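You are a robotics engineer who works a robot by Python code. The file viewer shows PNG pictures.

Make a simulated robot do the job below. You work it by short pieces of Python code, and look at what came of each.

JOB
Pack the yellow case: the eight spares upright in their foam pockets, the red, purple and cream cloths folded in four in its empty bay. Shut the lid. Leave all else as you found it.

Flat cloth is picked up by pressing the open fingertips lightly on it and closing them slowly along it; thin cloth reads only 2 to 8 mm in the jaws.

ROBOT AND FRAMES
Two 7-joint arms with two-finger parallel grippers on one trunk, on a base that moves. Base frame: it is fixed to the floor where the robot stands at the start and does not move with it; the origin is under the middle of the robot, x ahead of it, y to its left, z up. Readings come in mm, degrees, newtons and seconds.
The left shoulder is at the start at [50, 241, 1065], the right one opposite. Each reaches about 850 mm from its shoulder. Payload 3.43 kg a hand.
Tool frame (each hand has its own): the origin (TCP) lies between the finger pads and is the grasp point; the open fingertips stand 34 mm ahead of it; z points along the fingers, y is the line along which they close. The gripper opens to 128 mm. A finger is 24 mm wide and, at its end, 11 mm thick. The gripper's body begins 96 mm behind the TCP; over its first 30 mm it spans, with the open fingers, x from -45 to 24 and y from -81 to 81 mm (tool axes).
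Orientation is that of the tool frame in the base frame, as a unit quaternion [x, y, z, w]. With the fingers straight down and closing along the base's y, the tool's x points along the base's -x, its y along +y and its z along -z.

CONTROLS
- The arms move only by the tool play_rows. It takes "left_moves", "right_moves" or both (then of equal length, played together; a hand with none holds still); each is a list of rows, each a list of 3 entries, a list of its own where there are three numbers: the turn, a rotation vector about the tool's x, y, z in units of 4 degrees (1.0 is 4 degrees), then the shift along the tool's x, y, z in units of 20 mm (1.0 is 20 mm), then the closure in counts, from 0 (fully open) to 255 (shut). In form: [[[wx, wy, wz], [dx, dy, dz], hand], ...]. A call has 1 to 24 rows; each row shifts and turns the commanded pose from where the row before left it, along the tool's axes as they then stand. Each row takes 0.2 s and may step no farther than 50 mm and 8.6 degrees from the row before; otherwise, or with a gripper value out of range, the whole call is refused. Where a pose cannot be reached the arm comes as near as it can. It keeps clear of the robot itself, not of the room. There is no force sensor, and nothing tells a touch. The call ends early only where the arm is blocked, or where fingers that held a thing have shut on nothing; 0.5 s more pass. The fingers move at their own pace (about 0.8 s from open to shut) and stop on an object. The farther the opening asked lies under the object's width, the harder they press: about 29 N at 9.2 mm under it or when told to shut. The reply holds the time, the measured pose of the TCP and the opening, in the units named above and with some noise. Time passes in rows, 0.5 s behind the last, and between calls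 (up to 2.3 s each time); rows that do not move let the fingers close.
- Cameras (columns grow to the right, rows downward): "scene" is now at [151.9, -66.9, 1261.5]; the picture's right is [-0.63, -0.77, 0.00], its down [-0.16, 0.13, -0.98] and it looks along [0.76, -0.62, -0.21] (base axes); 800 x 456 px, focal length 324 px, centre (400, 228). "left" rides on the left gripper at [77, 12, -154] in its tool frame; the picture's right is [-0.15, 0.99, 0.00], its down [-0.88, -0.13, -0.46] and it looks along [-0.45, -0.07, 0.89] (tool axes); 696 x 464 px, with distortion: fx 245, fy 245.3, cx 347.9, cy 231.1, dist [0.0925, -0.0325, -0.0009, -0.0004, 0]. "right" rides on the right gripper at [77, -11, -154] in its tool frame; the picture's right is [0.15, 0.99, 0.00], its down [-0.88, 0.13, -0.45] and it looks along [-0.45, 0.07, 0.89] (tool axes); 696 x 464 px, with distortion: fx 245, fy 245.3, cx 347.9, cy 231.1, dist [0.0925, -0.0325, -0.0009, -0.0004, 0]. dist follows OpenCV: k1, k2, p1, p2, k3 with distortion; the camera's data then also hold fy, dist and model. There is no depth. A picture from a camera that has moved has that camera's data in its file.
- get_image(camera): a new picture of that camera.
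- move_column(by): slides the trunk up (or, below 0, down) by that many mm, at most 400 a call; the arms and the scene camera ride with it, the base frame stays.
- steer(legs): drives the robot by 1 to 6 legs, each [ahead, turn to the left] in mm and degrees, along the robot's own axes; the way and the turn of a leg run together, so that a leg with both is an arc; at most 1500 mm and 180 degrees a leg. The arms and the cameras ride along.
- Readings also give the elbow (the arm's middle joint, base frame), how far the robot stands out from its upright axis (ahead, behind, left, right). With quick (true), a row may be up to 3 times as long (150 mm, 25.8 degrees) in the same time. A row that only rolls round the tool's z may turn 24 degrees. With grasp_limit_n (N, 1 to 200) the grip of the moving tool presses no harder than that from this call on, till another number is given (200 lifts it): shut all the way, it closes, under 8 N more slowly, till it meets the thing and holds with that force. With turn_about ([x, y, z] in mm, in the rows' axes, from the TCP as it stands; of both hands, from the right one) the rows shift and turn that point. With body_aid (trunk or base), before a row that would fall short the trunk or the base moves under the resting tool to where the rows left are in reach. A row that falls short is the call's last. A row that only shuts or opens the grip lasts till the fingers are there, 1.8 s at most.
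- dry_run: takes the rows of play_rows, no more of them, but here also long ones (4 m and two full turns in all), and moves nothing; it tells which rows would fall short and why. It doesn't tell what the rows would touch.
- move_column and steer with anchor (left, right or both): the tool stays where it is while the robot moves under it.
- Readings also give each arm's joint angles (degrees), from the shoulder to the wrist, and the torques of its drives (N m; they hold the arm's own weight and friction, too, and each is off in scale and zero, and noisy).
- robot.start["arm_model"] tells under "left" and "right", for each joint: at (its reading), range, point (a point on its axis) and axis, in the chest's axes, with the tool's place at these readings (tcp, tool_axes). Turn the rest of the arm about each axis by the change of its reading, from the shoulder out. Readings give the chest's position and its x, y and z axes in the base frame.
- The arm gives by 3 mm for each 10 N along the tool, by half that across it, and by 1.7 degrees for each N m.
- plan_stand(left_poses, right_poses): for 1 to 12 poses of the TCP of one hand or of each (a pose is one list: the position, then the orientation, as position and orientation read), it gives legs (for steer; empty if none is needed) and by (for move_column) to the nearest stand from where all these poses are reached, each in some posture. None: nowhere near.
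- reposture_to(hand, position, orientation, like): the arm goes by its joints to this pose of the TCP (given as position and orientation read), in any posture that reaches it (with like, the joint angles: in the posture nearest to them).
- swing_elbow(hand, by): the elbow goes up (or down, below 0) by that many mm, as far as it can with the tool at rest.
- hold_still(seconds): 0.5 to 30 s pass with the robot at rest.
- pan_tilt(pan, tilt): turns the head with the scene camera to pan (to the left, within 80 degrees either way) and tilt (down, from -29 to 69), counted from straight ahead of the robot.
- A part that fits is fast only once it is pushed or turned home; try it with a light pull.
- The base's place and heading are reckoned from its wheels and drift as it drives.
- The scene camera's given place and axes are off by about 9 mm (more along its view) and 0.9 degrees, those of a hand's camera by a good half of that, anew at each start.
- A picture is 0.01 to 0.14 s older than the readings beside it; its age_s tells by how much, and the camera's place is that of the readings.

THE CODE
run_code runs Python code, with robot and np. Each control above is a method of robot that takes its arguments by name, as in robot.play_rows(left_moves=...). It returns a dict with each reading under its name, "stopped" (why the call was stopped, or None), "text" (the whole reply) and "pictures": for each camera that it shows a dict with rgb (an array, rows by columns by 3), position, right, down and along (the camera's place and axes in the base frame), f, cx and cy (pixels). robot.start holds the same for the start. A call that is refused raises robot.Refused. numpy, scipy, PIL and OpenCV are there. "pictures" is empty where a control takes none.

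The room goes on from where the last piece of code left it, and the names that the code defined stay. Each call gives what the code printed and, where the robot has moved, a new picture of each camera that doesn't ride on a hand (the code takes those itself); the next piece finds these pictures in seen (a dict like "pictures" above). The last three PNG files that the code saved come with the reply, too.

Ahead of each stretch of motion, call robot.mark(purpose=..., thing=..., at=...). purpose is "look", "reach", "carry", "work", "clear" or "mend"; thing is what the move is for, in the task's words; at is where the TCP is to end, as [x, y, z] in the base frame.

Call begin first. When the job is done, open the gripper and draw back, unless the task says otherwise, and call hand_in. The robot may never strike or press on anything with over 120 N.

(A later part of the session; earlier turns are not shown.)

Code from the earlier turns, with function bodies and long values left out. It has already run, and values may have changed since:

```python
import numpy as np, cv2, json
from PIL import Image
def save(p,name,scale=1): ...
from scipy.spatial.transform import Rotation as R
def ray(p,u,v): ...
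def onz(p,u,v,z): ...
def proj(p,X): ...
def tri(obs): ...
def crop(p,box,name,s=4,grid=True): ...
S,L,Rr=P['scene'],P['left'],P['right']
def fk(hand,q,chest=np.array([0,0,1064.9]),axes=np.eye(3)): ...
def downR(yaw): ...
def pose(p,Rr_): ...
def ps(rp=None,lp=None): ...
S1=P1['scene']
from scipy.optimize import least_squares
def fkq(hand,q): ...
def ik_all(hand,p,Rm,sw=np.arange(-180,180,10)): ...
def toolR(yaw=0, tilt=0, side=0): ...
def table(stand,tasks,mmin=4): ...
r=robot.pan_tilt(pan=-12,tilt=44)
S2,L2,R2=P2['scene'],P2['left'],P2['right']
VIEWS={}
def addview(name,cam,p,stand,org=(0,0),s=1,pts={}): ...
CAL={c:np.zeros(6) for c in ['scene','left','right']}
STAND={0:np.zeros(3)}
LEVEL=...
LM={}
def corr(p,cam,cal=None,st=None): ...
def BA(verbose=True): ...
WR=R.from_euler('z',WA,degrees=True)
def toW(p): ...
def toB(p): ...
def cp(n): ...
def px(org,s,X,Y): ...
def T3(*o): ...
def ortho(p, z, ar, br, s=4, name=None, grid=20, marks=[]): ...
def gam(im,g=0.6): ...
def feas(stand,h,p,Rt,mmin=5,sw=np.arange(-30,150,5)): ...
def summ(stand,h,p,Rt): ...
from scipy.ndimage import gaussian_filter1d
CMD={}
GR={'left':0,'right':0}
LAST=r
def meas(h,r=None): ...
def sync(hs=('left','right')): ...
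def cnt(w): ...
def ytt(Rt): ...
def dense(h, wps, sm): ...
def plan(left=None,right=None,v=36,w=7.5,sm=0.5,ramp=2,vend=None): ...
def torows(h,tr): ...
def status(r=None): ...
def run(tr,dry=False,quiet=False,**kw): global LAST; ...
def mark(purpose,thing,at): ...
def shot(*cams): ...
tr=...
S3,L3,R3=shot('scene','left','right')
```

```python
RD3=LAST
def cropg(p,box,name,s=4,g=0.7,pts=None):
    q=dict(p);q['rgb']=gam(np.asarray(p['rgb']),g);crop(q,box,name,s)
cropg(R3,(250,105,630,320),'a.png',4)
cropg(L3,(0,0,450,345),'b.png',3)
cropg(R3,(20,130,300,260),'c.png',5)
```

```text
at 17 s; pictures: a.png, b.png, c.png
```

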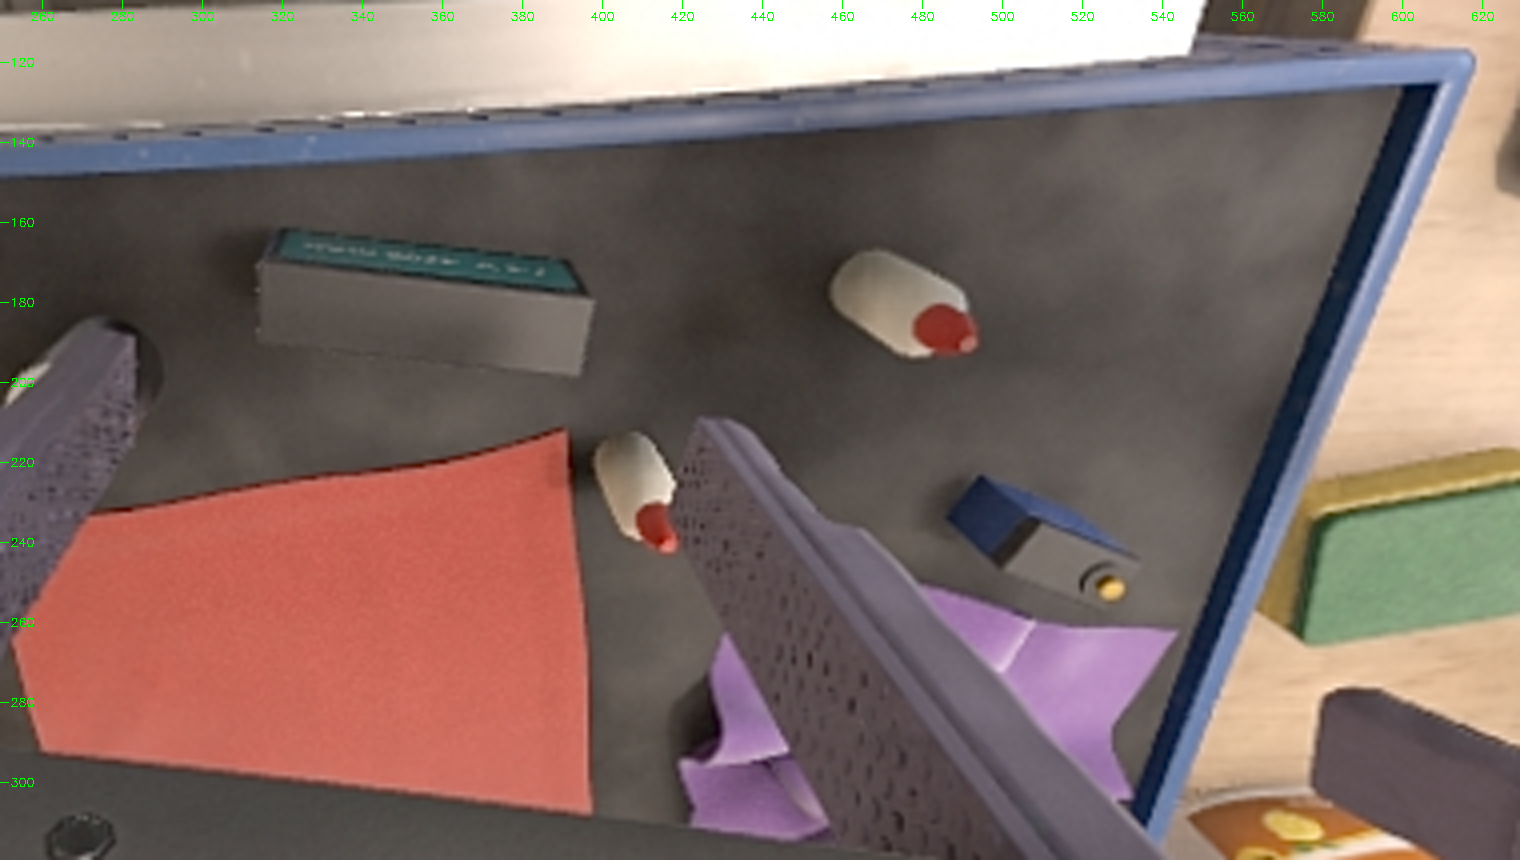

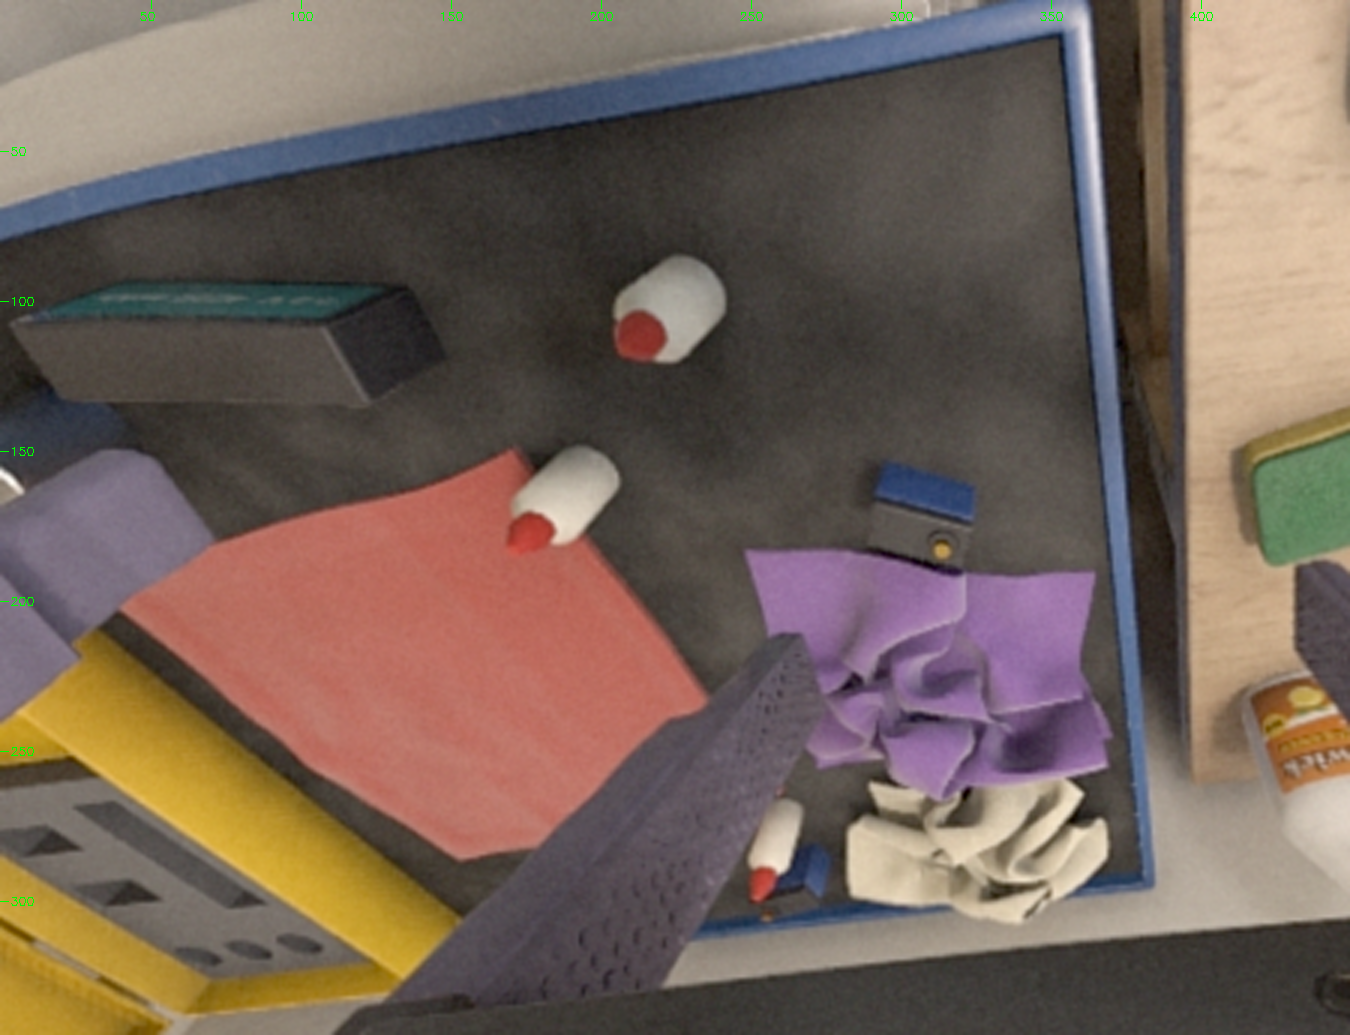

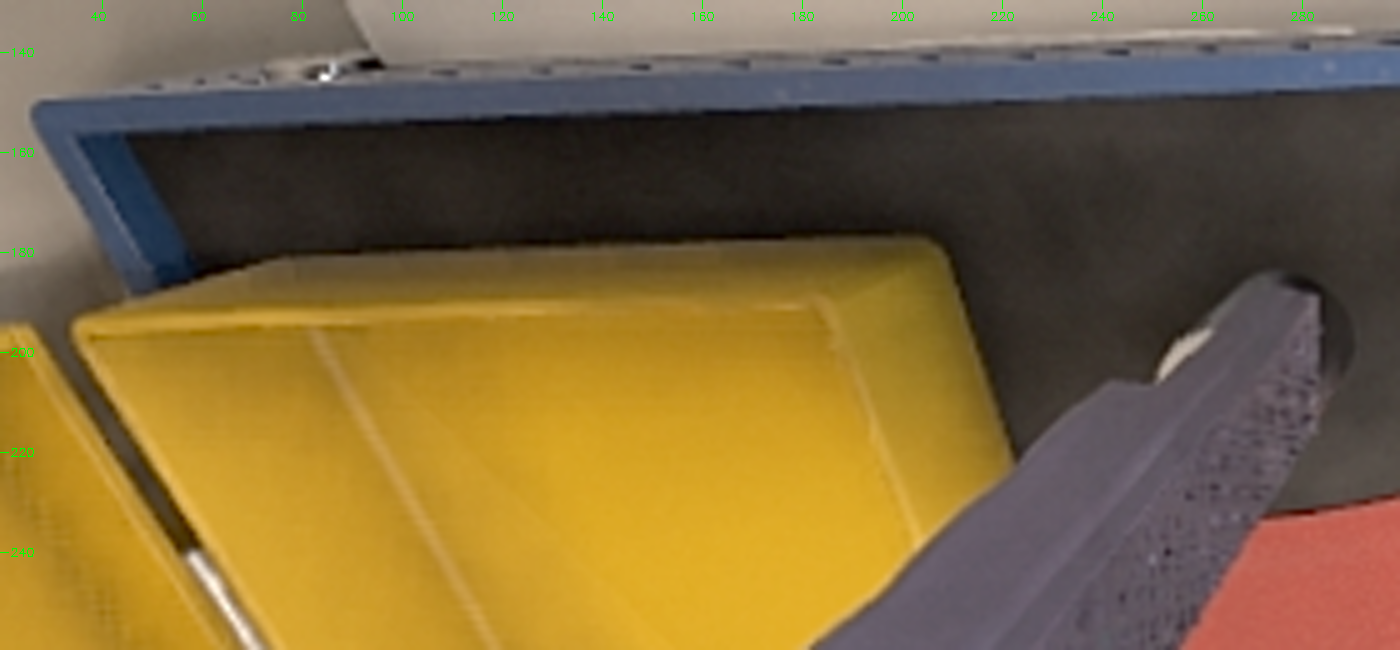

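```python
cropg(S3,(310,160,540,305),'a.png',7,0.6)
cropg(R3,(160,280,580,370),'b.png',4,0.5)
cropg(L3,(115,305,575,385),'c.png',4,0.5)
```

```text
at 17 s; pictures: a.png, b.png, c.png
```

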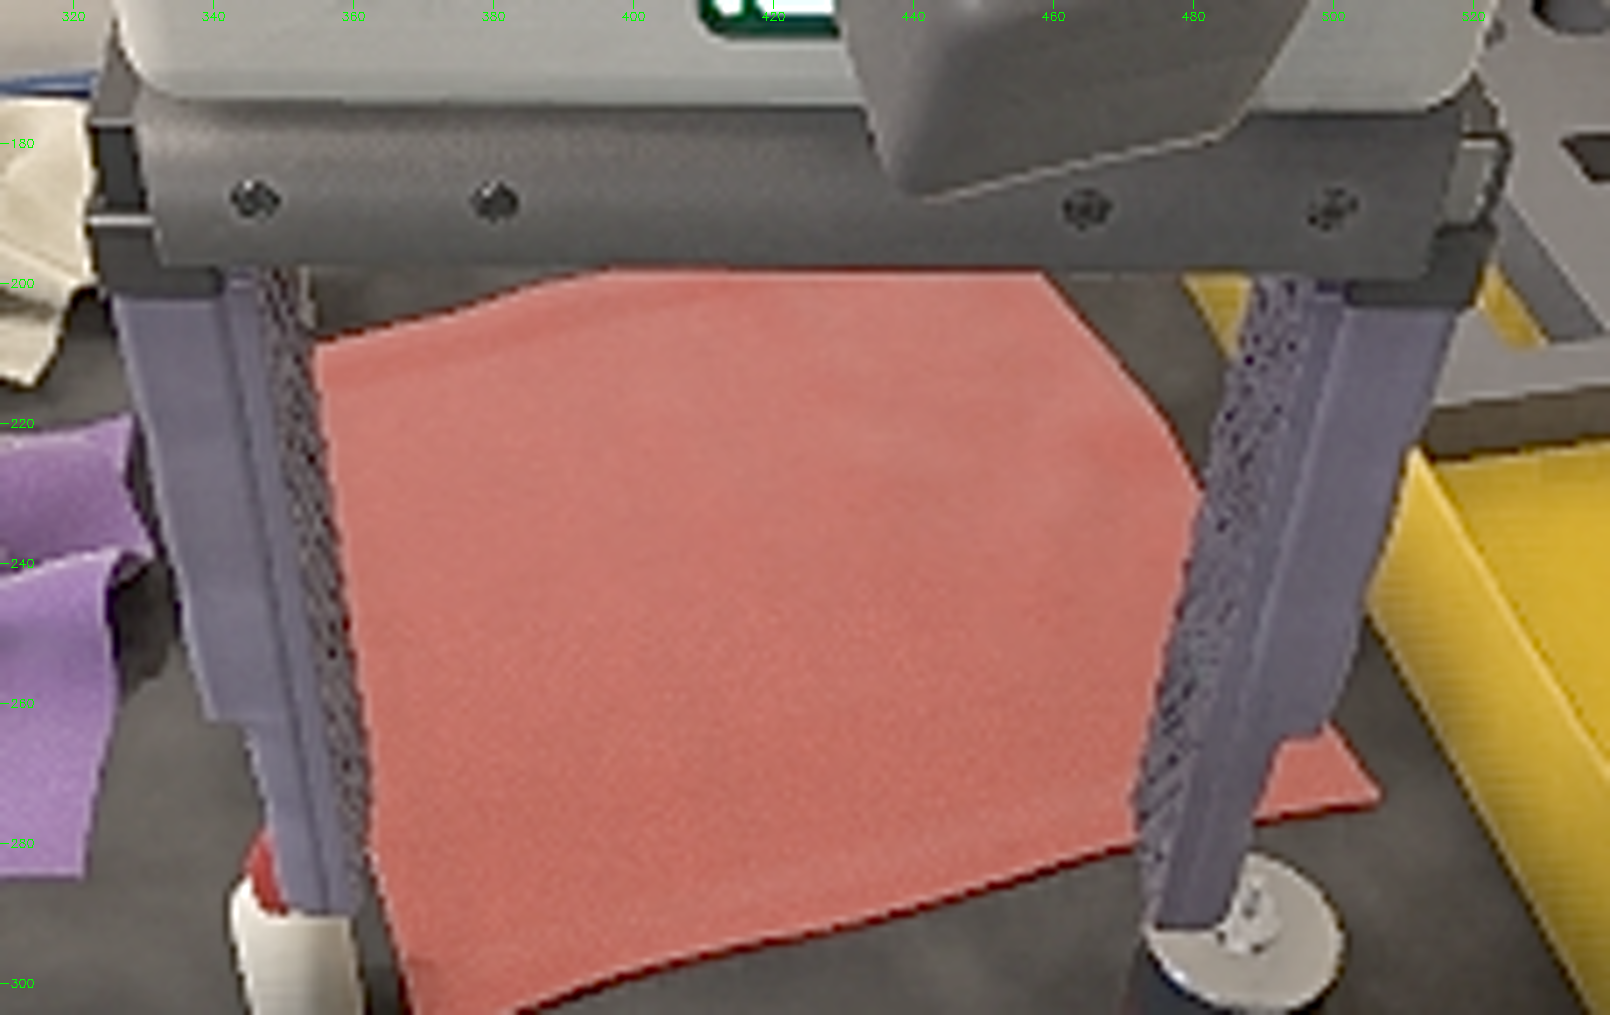

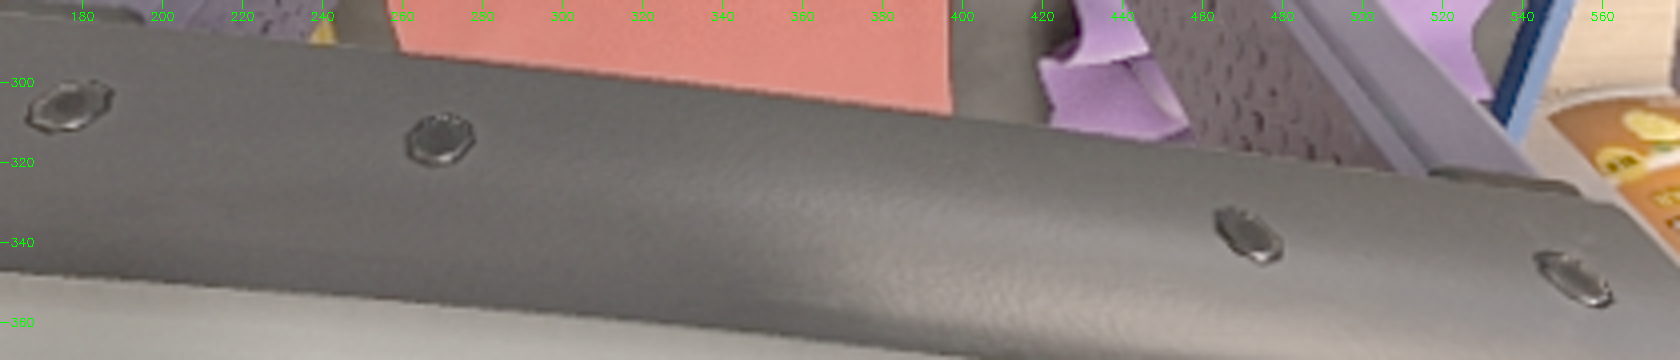

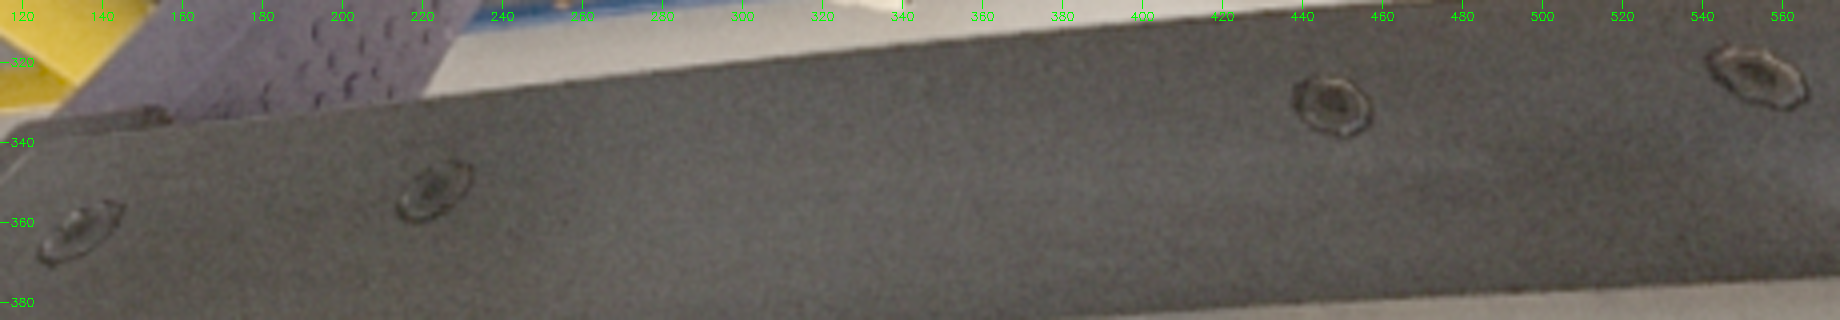

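```python
addview('R3','right',R3,1,(250,105),4,dict(rNL=(569,429),b1=(968,343),b2=(668,546),s1=(1112,588),t1NL=(595,299),t1NR=(260,259),t1FL=(582,375),t1FR=(258,341),cabNL=(1441,82),pNL=(1178,631),s1fl=(983,476)))
addview('R3','right',R3,1,(20,130),5,dict(cNR=(78,322),cNL=(822,300),cabNR=(34,104)))
addview('L3','left',L3,1,(0,0),3,dict(rNL=(517,448),rFR=(461,859),b2=(512,548),b3=(758,897),s1=(942,549),s2=(767,917),t1NL=(322,322),t1NR=(10,322),t1FL=(366,407),t1FR=(62,400),pNR=(747,550),pNL=(1095,573),pFL=(1106,768),cr=(850,895),cabFL=(1154,888),s1fl=(886,462),t1fl=(410,287),pb1=(300,944),pb2=(249,950),pb3=(197,956)))
addview('S2','scene',S2,1,(150,130),4,dict(s1fl=(472,724),t1fl=(898,879)))
addview('S2','scene',S2,1,(460,135),10,dict(pb1=(437,300),pb2=(591,285),pb3=(746,269)))
addview('R2','right',R2,1,(195,65),5,dict(pb1=(340,935)))
addview('L2','left',L2,1,(170,130),5,dict(pb1=(487,814),pb2=(431,819),pb3=(376,824)))
addview('S1','scene',S1,0,(240,0),4,dict(s1fl=(313,157),t1fl=(612,274)))
LEVEL+= [['pb1','pb2','pb3'],['s1fl','t1fl']]
def toolpose(rd,h): return np.array(rd[h+'_position'],float),R.from_quat(rd[h+'_orientation']).as_matrix()
MOUNT={}
for h,p in (('left',L3),('right',R3)):
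    t,M=toolpose(RD3,h);MOUNT[h]=dict(p);MOUNT[h].update(position=M.T@(p['position']-t),right=M.T@p['right'],down=M.T@p['down'],along=M.T@p['along'])
    print({k:MOUNT[h][k].round(3) for k in ('position','right','down','along')})
XP=np.array([24,-108,60,33,11,34.]);TOOLOBS=[]
def toolpt(xp,n,w=0):
    return {'A':(xp[0],-xp[2],xp[1]),'B':(xp[0],-xp[3],xp[1]),'C':(xp[0],xp[3],xp[1]),'D':(xp[0],xp[2],xp[1]),'f-':(xp[4],-w/2,xp[5]),'f+':(xp[4],w/2,xp[5])}[n]
def addtool(cam,p,pose_,w,org,s,pts,sig=0.7):
    for n,(X,Y) in pts.items(): TOOLOBS.append((cam,p,pose_,w,n,np.array(px(org,s,X,Y)),sig*(1.5 if n[0]=='f' else 1)))
I0=(np.zeros(3),np.eye(3))
addtool('right',MOUNT['right'],I0,114,(160,280),4,dict(A=(70,106),B=(440,139),C=(1248,236),D=(1574,279)))
addtool('right',MOUNT['right'],I0,114,(250,105),4,{'f-':(136,337),'f+':(697,419)})
addtool('left',MOUNT['left'],I0,128,(115,305),4,dict(A=(81,233),B=(435,191),C=(1333,106),D=(1758,77)))
addtool('left',MOUNT['left'],I0,128,(0,0),3,{'f-':(803,634),'f+':(1297,563)})
addtool('scene',S3,toolpose(RD3,'right'),114,(310,160),7,{'D':(255,199),'C':(495,202),'B':(1087,208),'A':(1332,210),'f+':(351,914),'f-':(1154,928)})
addtool('scene',S,toolpose(robot.start,'right'),128,(0,0),2,{'D':(377,22),'B':(680,94),'A':(741,107)})
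from scipy.sparse import lil_matrix
def BA(verbose=True):
    global XP
    names=sorted({k for v in VIEWS.values() for k in v['pts']})
    names=[k for k in names if sum(k in v['pts'] for v in VIEWS.values())>=2]
    for k in names:
        if k not in LM: LM[k]=tri([(corr(v['p'],v['cam'],None,STAND.get(v['stand'])),*v['pts'][k]) for v in VIEWS.values() if k in v['pts']])[0]
    cams=list(CAL);sts=list(STAND);vn=list(VIEWS)
    x0=np.concatenate([CAL[c] for c in cams]+[XP]+[STAND[s] for s in sts]+[LM[k] for k in names])
    def unpack(x):
        cal={c:x[6*i:6*i+6] for i,c in enumerate(cams)};xp=x[18:24];o=24
        st={s:x[o+3*i:o+3*i+3] for i,s in enumerate(sts)};o+=3*len(sts)
        return cal,xp,st,{k:x[o+3*i:o+3*i+3] for i,k in enumerate(names)}
    def res(x,rep=False):
        cal,xp,st,lm=unpack(x);out=[]
        for n,v in VIEWS.items():
            q=corr(v['p'],v['cam'],cal[v['cam']],st.get(v['stand']));ks=[k for k in v['pts'] if k in lm]
            if not ks: continue
            e=proj(q,[lm[k] for k in ks])-np.array([v['pts'][k] for k in ks]);out.append(e.ravel()/v.get('sig',0.5))
            if rep: print(n,'rms %.2f'%np.sqrt((e**2).mean()),'mean',e.mean(0).round(2),[(k,x.round(1).tolist()) for k,x in zip(ks,e) if np.abs(x).max()>1.2])
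        cc={}
        for cam,p,(t,M),w,n,uv,sig in TOOLOBS:
            if id(p) not in cc: cc[id(p)]=corr(p,cam,cal[cam])
            e=proj(cc[id(p)],t+M@np.array(toolpt(xp,n,w)))[0]-uv;out.append(e/sig)
            if rep and np.abs(e).max()>1: print('  tool',cam,n,e.round(1))
        out.append([(xp[4]-11)/1.5,(xp[5]-34)/0.7,(xp[0]-24)/3])
        for c in cams: out.append(cal[c]/(np.array([5,5,8,.6,.6,.6]) if c=='scene' else np.array([3,3,4,.35,.35,.35])))
        for s in sts: out.append(st[s]/[15,15,1.5])
        for g in LEVEL:
            z=np.array([lm[k][2] for k in g if k in lm])
            if len(z)>1: out.append((z-z.mean())/0.7)
        return np.concatenate(out)
    s=least_squares(res,x0,loss='soft_l1',f_scale=1.5,max_nfev=25)
    cal,XP,st,lm=unpack(s.x);CAL.update(cal);STAND.update(st);LM.update(lm)
    J=s.jac;sd=np.sqrt(np.diag(np.linalg.inv(J.T@J)));c2,x2,s2,l2=unpack(sd)
    if verbose:
        res(s.x,True)
        for c in cams: print(c,CAL[c].round(2),'+-',c2[c].round(2))
        print(XP.round(1),{k:v.round(2) for k,v in STAND.items()})
    return l2
sd=BA()
for k in LM: print(k,toW(LM[k]).round(1),sd[k].round(1))
```

```text
{'position': array([  77.079,   11.883, -153.525]), 'right': array([-0.147,  0.989,  0.001]), 'down': array([-0.881, -0.131, -0.456]), 'along': array([-0.45 , -0.068,  0.89 ])}
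{'position': array([  76.842,  -11.919, -154.463]), 'right': array([0.146, 0.989, 0.001]), 'down': array([-0.881,  0.131, -0.455]), 'along': array([-0.45 ,  0.065,  0.891])}
S2 rms 0.30 mean [-0.02 -0.02] []
L2 rms 0.27 mean [-0.05 -0.08] []
R2 rms 0.45 mean [ 0.07 -0.01] [('cabFL', [-1.3, 0.3])]
S1 rms 0.34 mean [ 0.09 -0.02] []
S0 rms 0.35 mean [0.   0.13] []
R1 rms 0.69 mean [0.24 0.24] [('b1', [-0.1, 1.3])]
L1 rms 0.48 mean [-0.    0.35] [('cabNL', [-0.4, 1.3])]
R3 rms 0.36 mean [-0.16 -0.02] []
L3 rms 0.46 mean [0.07 0.03] [('t1FL', [0.6, -1.7])]
  tool left f- [ 1.2 -0.8]
  tool left f+ [-1.3  1.1]
  tool scene f+ [1.7 0. ]
scene [ -9.09 -10.47  13.43  -0.24  -0.39   0.24] +- [0.33 0.64 0.33 0.05 0.06 0.03]
left [ 0.68 -1.19  2.71 -0.03 -0.58 -0.46] +- [0.14 0.58 0.52 0.04 0.04 0.05]
right [-3.37 -0.63 -3.28 -0.16  0.14 -0.29] +- [0.16 0.57 0.53 0.05 0.05 0.05]
[  23.3 -105.9   53.2   29.2   11.6   33. ] {0: array([-0.4 ,  2.25, -0.28])}
b1 [  54.2  522.3 1025.3] [0.7 0.4 0.9]
b2 [ 112.5  449.9 1024.8] [0.6 0.4 0.9]
b3 [ 336.7  445.7 1024.9] [1.2 0.8 1. ]
cFL [ 413.5  190.1 1009.4] [1.5 1.2 1.2]
cFR [ 413.4   26.5 1009.1] [1.9 1.8 1.2]
cNL [  43.4  187.9 1009.6] [0.6 0.7 1. ]
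cNR [  43.5   25.2 1009.2] [0.6 1.  1. ]
cabFL [453.7 671.5 970.9] [1.8 0.8 1.2]
cabNL [  5.  663.1 970. ] [0.7 0.7 1.1]
cabNR [  2.4  -4.7 970. ] [0.6 1.1 1.1]
cr [415.2 466.  977.1] [2.1 0.9 1.6]
mc [  70.1  273.7 1009.7] [0.8 0.6 1.1]
mt [  71.6  273.6 1023.3] [1.2 0.9 1.3]
pFL [ 282.1  650.4 1008. ] [2.2 0.8 1.8]
pFR [296.7 482.9 969.9] [1.8 0.7 1.7]
pNL [192.5 655.3 963.4] [1.  0.5 1.1]
pNR [157.9 497.  961.6] [0.8 0.5 1.1]
rFL [318.1 453.  965.3] [1.4 0.7 1.3]
rFR [343.7 236.4 964.9] [1.  1.  1.1]
rNL [100.  428.8 964.1] [0.6 0.6 1.1]
rNR [126.3 212.5 964.6] [0.8 0.7 1.1]
s1 [ 146.   595.1 1004.2] [0.7 0.4 0.9]
s2 [ 388.8  425.1 1003.9] [1.2 0.8 1.1]
t1FL [  64.4  425.2 1007.3] [0.5 0.4 1. ]
t1FR [  49.6  331.2 1006.4] [0.4 0.5 1. ]
t1NL [  41.8  428.3 1006.3] [0.4 0.4 0.9]
t1NR [  26.8  335.1 1006.1] [0.4 0.5 1. ]
pb1 [382.1 116.4 987. ] [1.  1.2 1.2]
pb2 [381.8  82.3 987.1] [1.1 1.6 1.2]
pb3 [381.1  47.7 987.4] [1.2 1.7 1.2]
s1fl [125.  572.9 962.4] [0.7 0.5 1.1]
t1fl [ 41.9 428.8 962.1] [0.5 0.6 1. ]
at 17 s; pictures: none, as the robot has not moved
```

```python
def cnt(w): return int(round(np.clip(255*(1-w/130),0,255))) if w<128 else 0
def shotavg(cam,n=5):
    ps=[robot.get_image(camera=cam)['pictures'][cam] for i in range(n)];q=dict(ps[0])
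    q['rgb']=np.mean([p['rgb'] for p in ps],0).round().astype(np.uint8)
    for k in ('position','right','down','along'): q[k]=np.mean([p[k] for p in ps],0)
    q['spread']=np.std([p['position'] for p in ps],0).round(2)
    return q
def grip(h,w,lim=None,quiet=False):
    hs=[h] if isinstance(h,str) else h
    tr={x:np.array([np.r_[CMD[x][0],ytt(CMD[x][1]),cnt(w)]]) for x in hs}
    return run(tr,quiet=quiet,**({'grasp_limit_n':lim} if lim else {}))
mark("reach","spare battery",(45.7,380,1024.5))
run(plan(right=[((45.7,380,1070),(-9,0)),((45.7,380,1024.5),None)],v=[25,18]))
grip('right',0,18)
R4=shotavg('right');S4=shotavg('scene');print(R4['spread'],S4['spread'])
cropg(R4,(200,120,520,320),'a.png',4)
```

```text
left [ 110.3  639.5 1139.8] [ 0. 15. -0.] err [ 0.3 -0.5 -0.2] w 128.0 q [ 142   41 -127  113  -68   70 -122] elb [-137.  871. 1415.]
right [  45.5  379.7 1024.9] [-9.1 -0.3  0.2] err [-0.2 -0.3  0.4] w 114.0 q [ 134   13 -132  113  -53   53  -98] elb [ -40.  146. 1431.]
t 19.0 chest z 1229.9 stopped None
left [ 110.3  639.5 1139.8] [ 0. 15. -0.] err [ 0.3 -0.5 -0.2] w 128.0 q [ 142   41 -127  113  -68   70 -122] elb [-137.  871. 1415.]
right [  45.3  379.8 1024.7] [-9.1 -0.3  0.2] err [-0.4 -0.2  0.2] w 95.8 q [ 134   13 -132  113  -53   53  -98] elb [ -40.  147. 1431.]
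t 20.5 chest z 1229.9 stopped None
[0. 0. 0.] [0. 0. 0.]
at 21 s; pictures: scene, a.png
```

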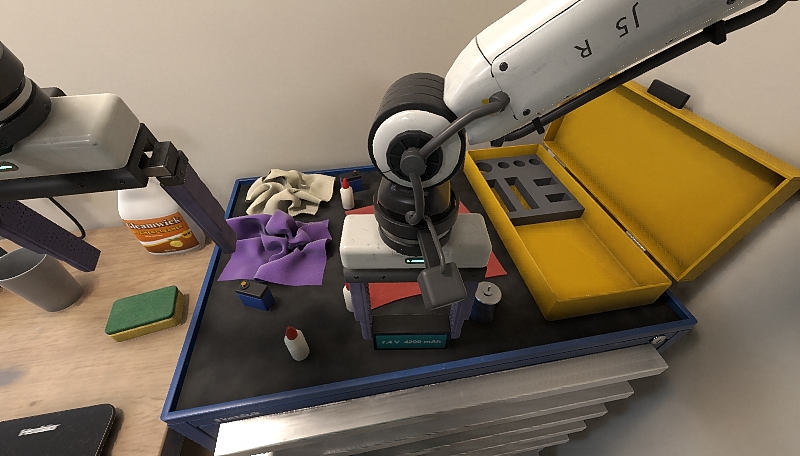

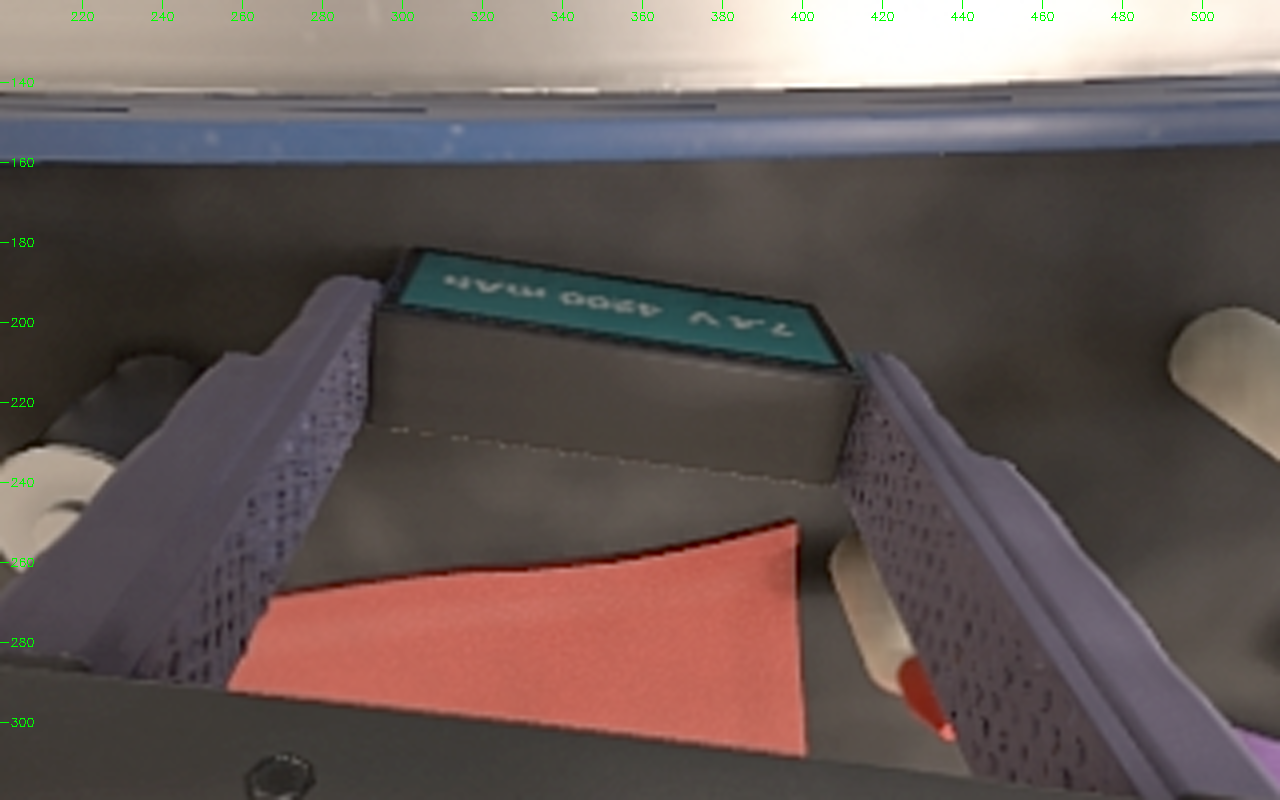

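```python
def intool(h,org,s,X,Y,z):
    m=corr(MOUNT[h],h);return onz(m,*px(org,s,X,Y),z).round(1)
for X,Y,z in [(374,307,18.2),(863,375,18.2),(368,423,18.2),(836,484,18.2),(415,246,62.7),(815,300,62.7)]: print(intool('right',(200,120),4,X,Y,z))
c2=cp('S2')
im=np.hstack([ortho(c2,987,(205,425),(15,200),4),ortho(cp('R2'),987,(205,425),(15,200),4)]);Image.fromarray(gam(im)).save('a.png')
for p,o in [((287,165,1100),(-90,0)),((287,165,1026),(-90,0)),((170,280,1110),(-50,0))]: print(summ((-331,432,2.3),'right',p,toolR(*o)))
```

```text
[ 11.9 -47.   18.2]
[12.4 46.8 18.2]
[-12.4 -47.   18.2]
[-11.7  48.1  18.2]
[ 10.9 -46.5  62.7]
[12.3 46.4 62.7]
sw 70..135 eb 74/67/101 q4 50
sw 55..135 eb 78/56/92 q4 55
sw 80..140 eb 47/43/105 q4 89
at 21 s; pictures: a.png
```

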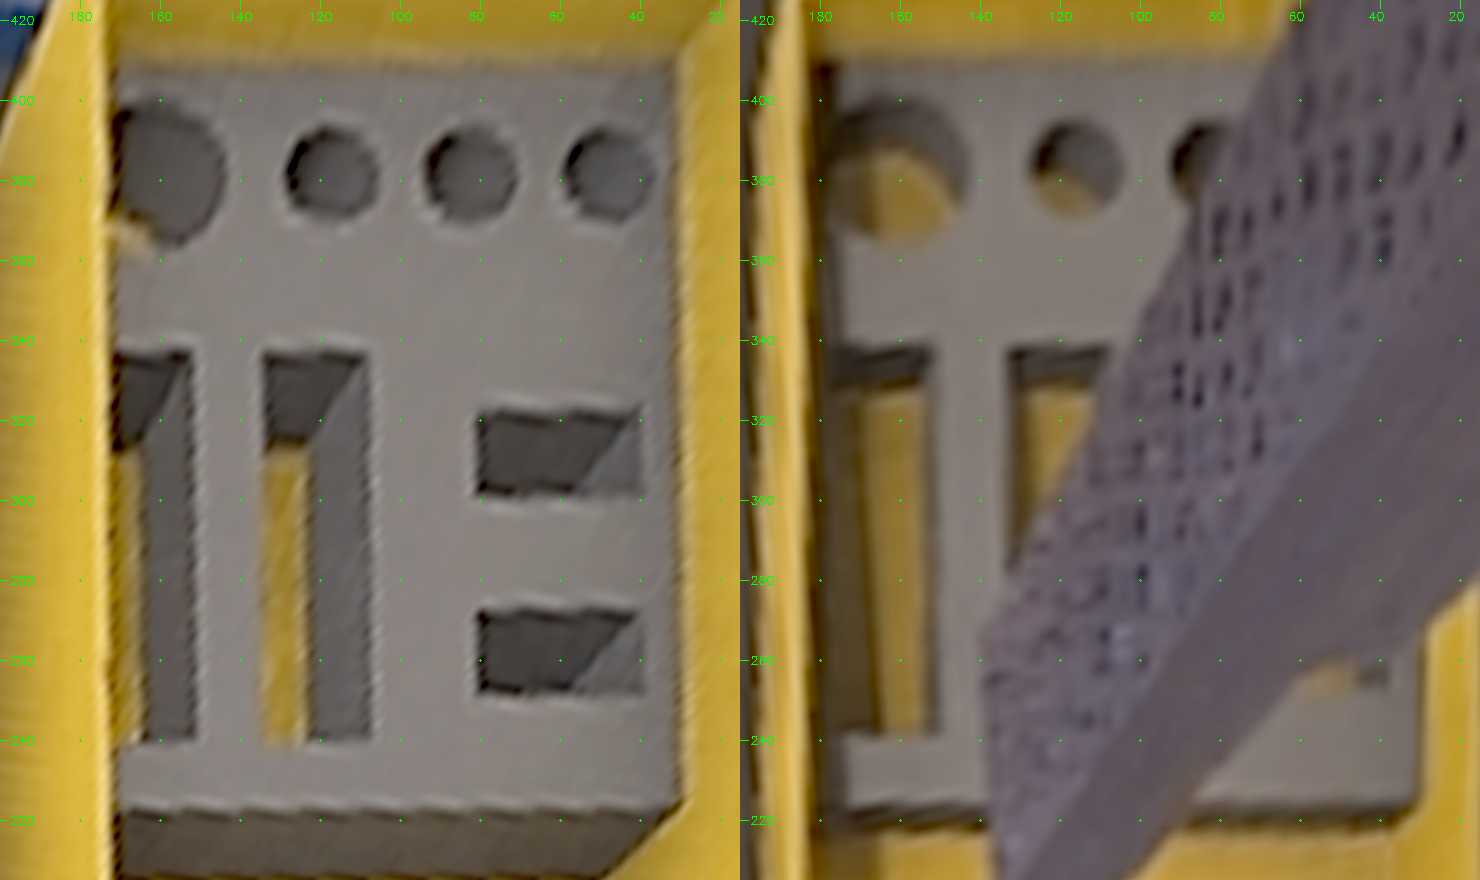

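```python
tr=plan(right=[((48,379,1105),(-11,0)),((275,178,1115),(-86,0)),((288.5,164.5,1078),(-89.7,0))],v=[30,36,20])
mark("carry","spare battery",(288.5,164.5,1028))
run(tr)
R5=shotavg('right',3);S5=shotavg('scene',3);RD5=LAST
cropg(R5,(120,110,560,340),'a.png',3,0.7)
im=np.hstack([ortho(corr(S5,'scene'),987,(205,425),(15,200),4),ortho(corr(R5,'right'),987,(205,425),(15,200),4)]);Image.fromarray(gam(im)).save('b.png')
```

```text
left [ 109.8  639.8 1139.4] [ 0. 15. -0.] err [-0.2 -0.2 -0.6] w 128.0 q [ 142   41 -127  114  -68   70 -122] elb [-137.  872. 1415.]
right [ 287.9  165.7 1078.4] [-89.8  -0.    0.2] err [-0.6  1.2  0.4] w 95.8 q [ 112   27 -123   52  -61   86  -70] elb [   0.   79. 1327.]
t 25.0 chest z 1230.2 stopped None
at 25 s; pictures: scene, a.png, b.png
```

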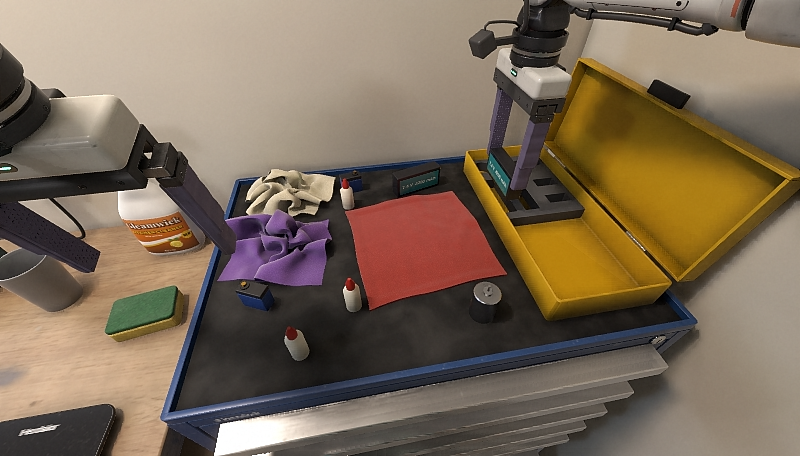

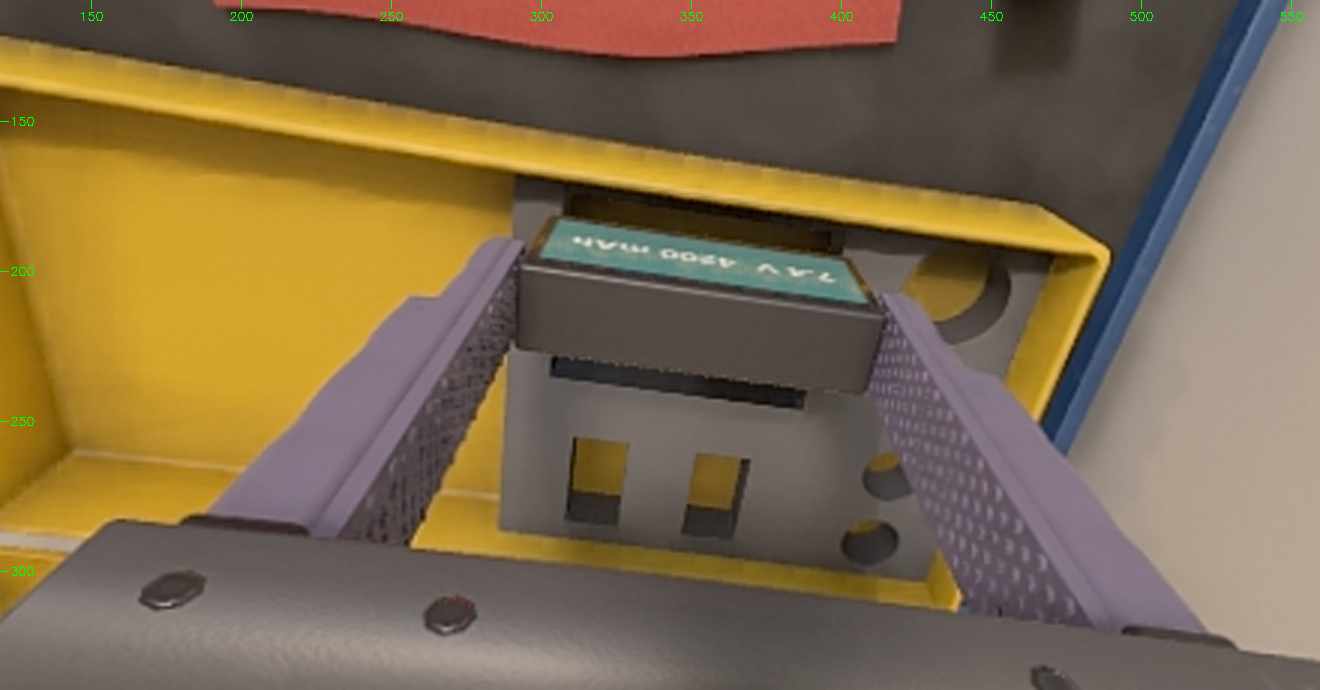

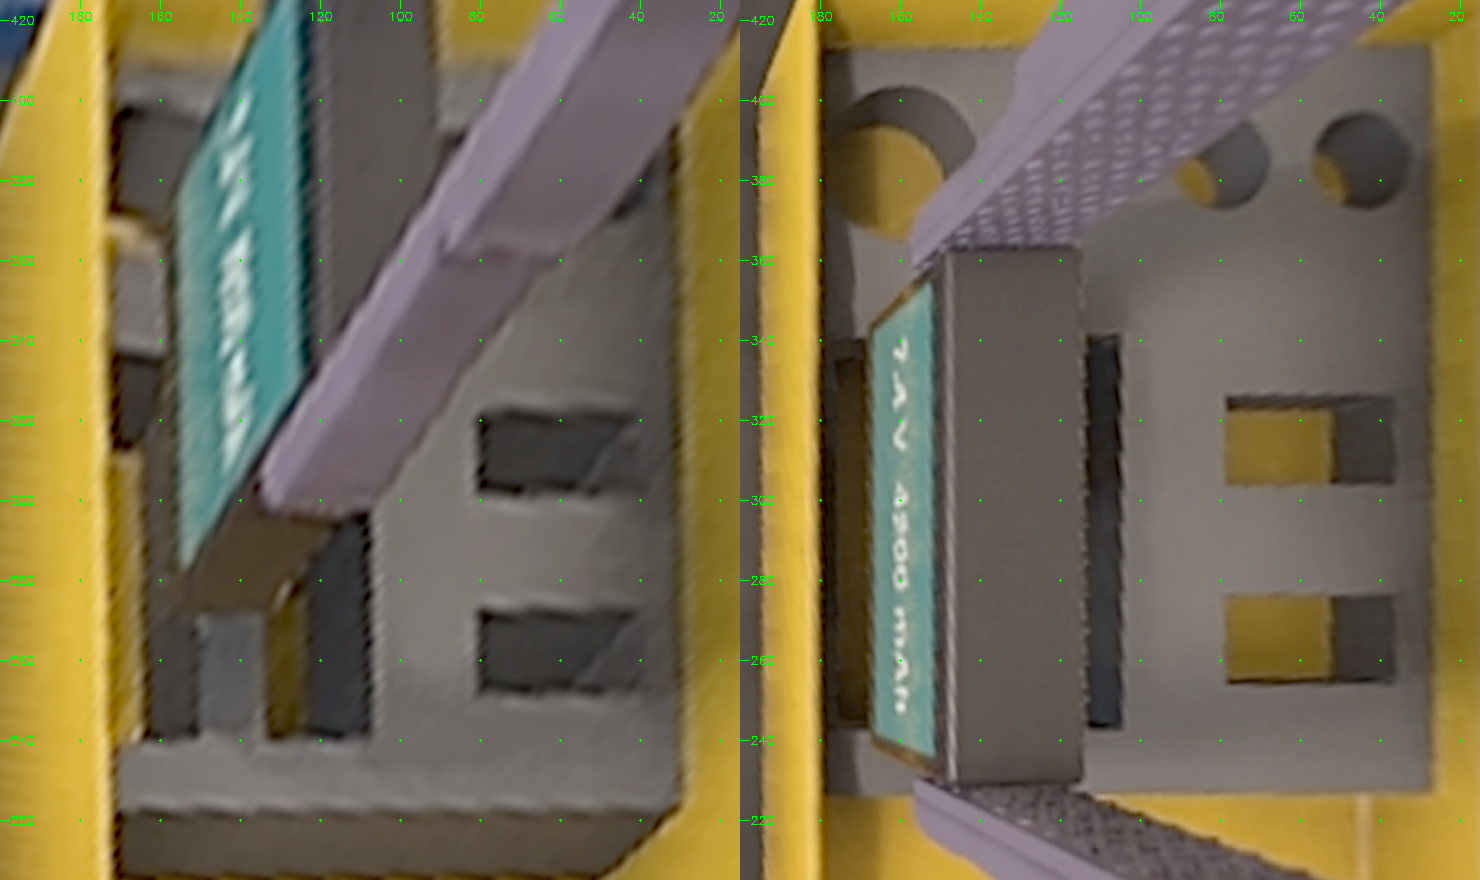

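```python
def addortho(name,cam,p,stand,q,z,ar,br,s,X0,pts):
    o={}
    for k,(X,Y) in pts.items():
        uv=proj(q,toB([ar[1]-Y/s,br[1]-(X-X0)/s,z]))[0];o[k]=(uv[0]+.5,uv[1]+.5)
    addview(name,cam,p,stand,(0,0),1,o)
q5=corr(R5,'right')
addortho('R5','right',R5,1,q5,987,(205,425),(15,200),4,740,dict(v1a=(1226,396),v1b=(1395,396),v1c=(1226,484),v1d=(1395,485),v2a=(1226,596),v2b=(1395,596),v2c=(1226,683),v2d=(1395,683),l2f=(1120,337),l2n=(1123,728),pb3=(1363,160),pb2=(1222,161),fo=(1433,792)))
addortho('S2','scene',S2,1,c2,987,(205,425),(15,200),4,0,dict(v1a=(477,411),v1b=(643,409),v1c=(478,496),v1d=(644,495),v2a=(478,612),v2b=(644,609),v2c=(479,694),v2d=(646,695),l2f=(368,351),l2n=(372,742),fo=(682,805)))
addview('R5','right',R5,1,(120,110),3,dict(cFL=(1106,256),rFR=(896,41)))
LEVEL[-2]=['pb1','pb2','pb3','v1a','v1b','v1c','v1d','v2a','v2b','v2c','v2d','l2f','l2n','fo']
cropg(R5,(0,0,696,240),'a.png',2,0.7)
cropg(S5,(440,0,600,130),'b.png',7,0.6)
sd=BA()
for k in ['pb1','pb2','pb3','v1a','v1b','v1c','v1d','v2a','v2b','v2c','v2d','l2f','l2n','fo','cFL','cNL','t1fl','s1fl']: print(k,toW(LM[k]).round(1),sd[k].round(1))
```

```text
S2 rms 0.29 mean [ 0.01 -0.06] []
L2 rms 0.30 mean [-0.15 -0.09] []
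R2 rms 0.49 mean [ 0.13 -0.  ] [('b1', [1.4, 0.3]), ('cFL', [-1.2, 0.1])]
S1 rms 0.37 mean [0.12 0.04] []
S0 rms 0.34 mean [-0.04  0.14] []
R1 rms 0.72 mean [0.21 0.36] [('b1', [-0.1, 1.5])]
L1 rms 0.51 mean [-0.08  0.42] [('cabNL', [-0.5, 1.4])]
R3 rms 0.37 mean [-0.2   0.07] []
L3 rms 0.49 mean [0.14 0.04] [('t1FL', [0.6, -1.6])]
R5 rms 0.17 mean [-0.07 -0.11] []
  tool left f- [ 1.3 -0.8]
  tool left f+ [-1.   0.9]
  tool scene f+ [1.4 0. ]
  tool scene f- [-1.1  0. ]
scene [ -9.58 -10.21  13.45  -0.19  -0.26   0.23] +- [0.3  0.59 0.33 0.04 0.05 0.03]
left [ 0.8  -1.2   2.98 -0.07 -0.64 -0.45] +- [0.14 0.52 0.51 0.04 0.04 0.05]
right [-3.2  -0.65 -3.11 -0.17  0.02 -0.28] +- [0.14 0.51 0.52 0.04 0.04 0.05]
[  23.2 -105.8   53.2   29.2   11.5   33. ] {0: array([-1.23,  2.61, -0.27])}
pb1 [383.5 114.  985.8] [0.9 1.1 1.1]
pb2 [384.5  78.6 985.6] [0.6 0.9 1.1]
pb3 [384.5  43.4 985.7] [0.7 1.1 1.1]
v1a [325.8  77.2 985.2] [0.6 0.9 1.1]
v1b [325.8  35.1 985.3] [0.6 1.  1.1]
v1c [303.7  77.3 985.3] [0.6 0.8 1.1]
v1d [303.5  35.2 985.5] [0.6 1.  1.1]
v2a [275.4  77.1 985.1] [0.6 0.8 1.1]
v2b [275.5  35.  985.3] [0.6 0.9 1.1]
v2c [253.7  77.3 985.3] [0.5 0.8 1.1]
v2d [253.6  34.9 985.3] [0.6 0.9 1.1]
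l2f [340.7 104.2 985.3] [0.6 0.8 1.1]
l2n [242.3 103.4 985.2] [0.5 0.7 1.1]
fo [226.2  25.5 985.3] [0.6 0.9 1.1]
cFL [ 415.2  187.4 1009. ] [0.7 0.7 1.1]
cNL [  43.4  187.1 1009.4] [0.5 0.6 0.9]
t1fl [ 42.1 428.2 961.6] [0.4 0.5 1. ]
s1fl [125.5 572.4 961.9] [0.7 0.5 1. ]
at 25 s; pictures: a.png, b.png
```

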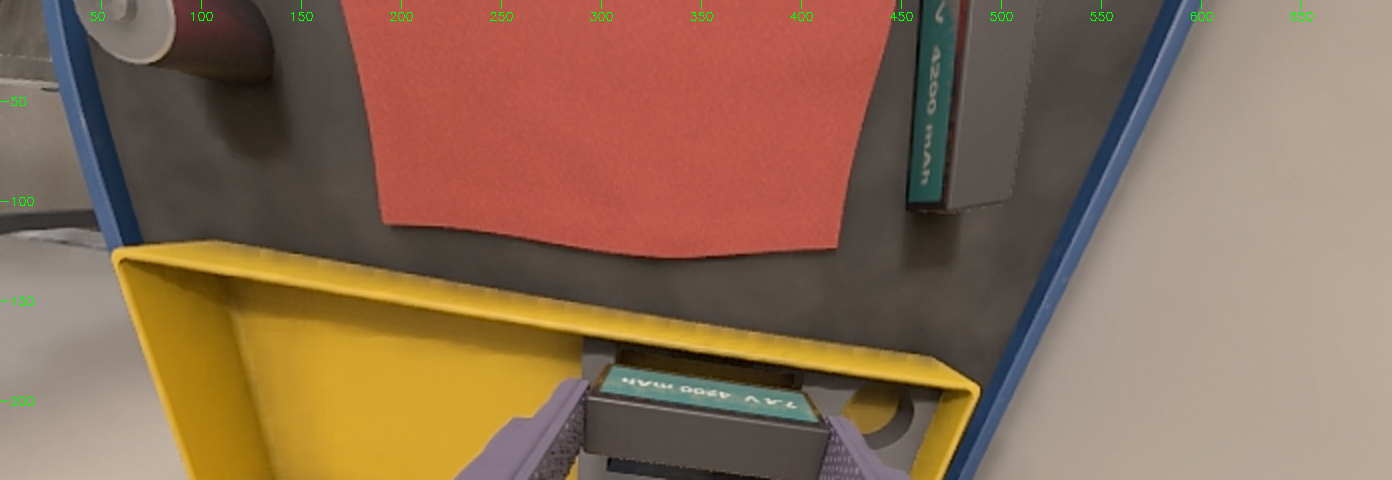

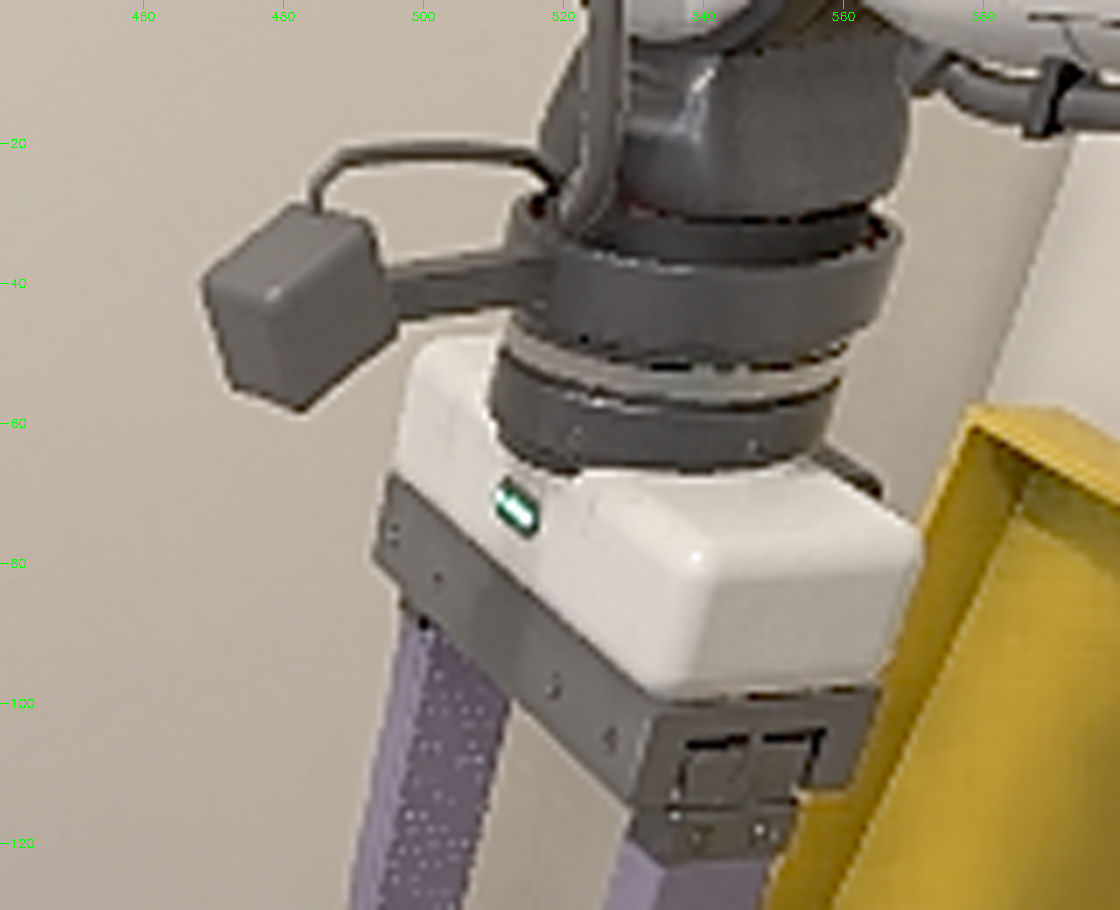

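```python
addview('R5','right',R5,1,(0,0),2,dict(cNL=(119,255),rNR=(384,223)))
addtool('scene',S5,toolpose(RD5,'right'),96,(440,0),7,{'D':(394,534),'C':(437,577),'B':(554,688),'A':(611,738)})
sd=BA()
for k in ['pb1','pb2','pb3','v1a','v1d','v2a','v2d','l2f','l2n','fo','cFL','cNL','t1fl','s1fl']: print(k,toW(LM[k]).round(1),sd[k].round(1))
ZF=LM['fo'][2]
q5=corr(R5,'right');Image.fromarray(gam(ortho(q5,ZF,(220,420),(90,195),6,grid=10),0.45)).save('a.png')
for X,Y,z in [(523,263,18.2),(885,315,18.2),(517,347,18.2),(867,395,18.2),(552,213,62.7),(848,256,62.7)]: print(intool('right',(120,110),3,X,Y,z))
```

```text
S2 rms 0.28 mean [ 0.01 -0.05] []
L2 rms 0.32 mean [-0.18 -0.09] []
R2 rms 0.51 mean [ 0.14 -0.02] [('b1', [1.5, 0.3])]
S1 rms 0.38 mean [0.1  0.03] []
S0 rms 0.35 mean [-0.02  0.13] []
R1 rms 0.74 mean [0.25 0.41] [('b1', [-0.0, 1.5])]
L1 rms 0.54 mean [-0.08  0.46] [('cabNL', [-0.5, 1.4])]
R3 rms 0.36 mean [-0.19  0.09] []
L3 rms 0.50 mean [0.17 0.03] [('t1FL', [0.6, -1.6])]
R5 rms 0.18 mean [-0.08 -0.08] []
  tool left f- [ 1.3 -0.8]
  tool left f+ [-1.   0.9]
  tool scene f+ [ 1.3 -0. ]
  tool scene f- [-1.2  0. ]
scene [ -9.55 -10.13  13.39  -0.2   -0.24   0.23] +- [0.3  0.56 0.33 0.04 0.05 0.03]
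left [ 0.81 -1.34  3.   -0.07 -0.65 -0.44] +- [0.14 0.48 0.5  0.04 0.03 0.05]
right [-3.15 -0.81 -3.14 -0.18 -0.01 -0.27] +- [0.14 0.47 0.51 0.04 0.04 0.05]
[  23.3 -105.7   53.2   29.2   11.6   33.1] {0: array([-1.57,  3.  , -0.3 ])}
pb1 [383.6 113.7 985.6] [0.9 1.1 1. ]
pb2 [384.5  78.5 985.4] [0.6 0.9 1.1]
pb3 [384.5  43.3 985.5] [0.7 1.  1.1]
v1a [325.7  77.1 985. ] [0.6 0.9 1.1]
v1d [303.4  35.1 985.3] [0.6 1.  1.1]
v2a [275.3  77.  984.9] [0.6 0.8 1.1]
v2d [253.4  34.8 985.1] [0.6 0.9 1. ]
l2f [340.6 104.1 985.1] [0.6 0.8 1.1]
l2n [242.2 103.3 985. ] [0.5 0.7 1. ]
fo [226.   25.3 985.1] [0.6 0.9 1. ]
cFL [ 415.7  187.1 1008.1] [0.7 0.7 1. ]
cNL [  44.2  185.9 1007.9] [0.4 0.3 0.7]
t1fl [ 42.1 428.1 961.3] [0.4 0.5 1. ]
s1fl [125.5 572.4 961.5] [0.6 0.5 1. ]
[ 11.3 -46.6  18.2]
[11.4 46.2 18.2]
[-12.2 -47.   18.2]
[-12.2  47.8  18.2]
[ 11.5 -46.6  62.7]
[11.8 45.1 62.7]
at 25 s; pictures: a.png
```

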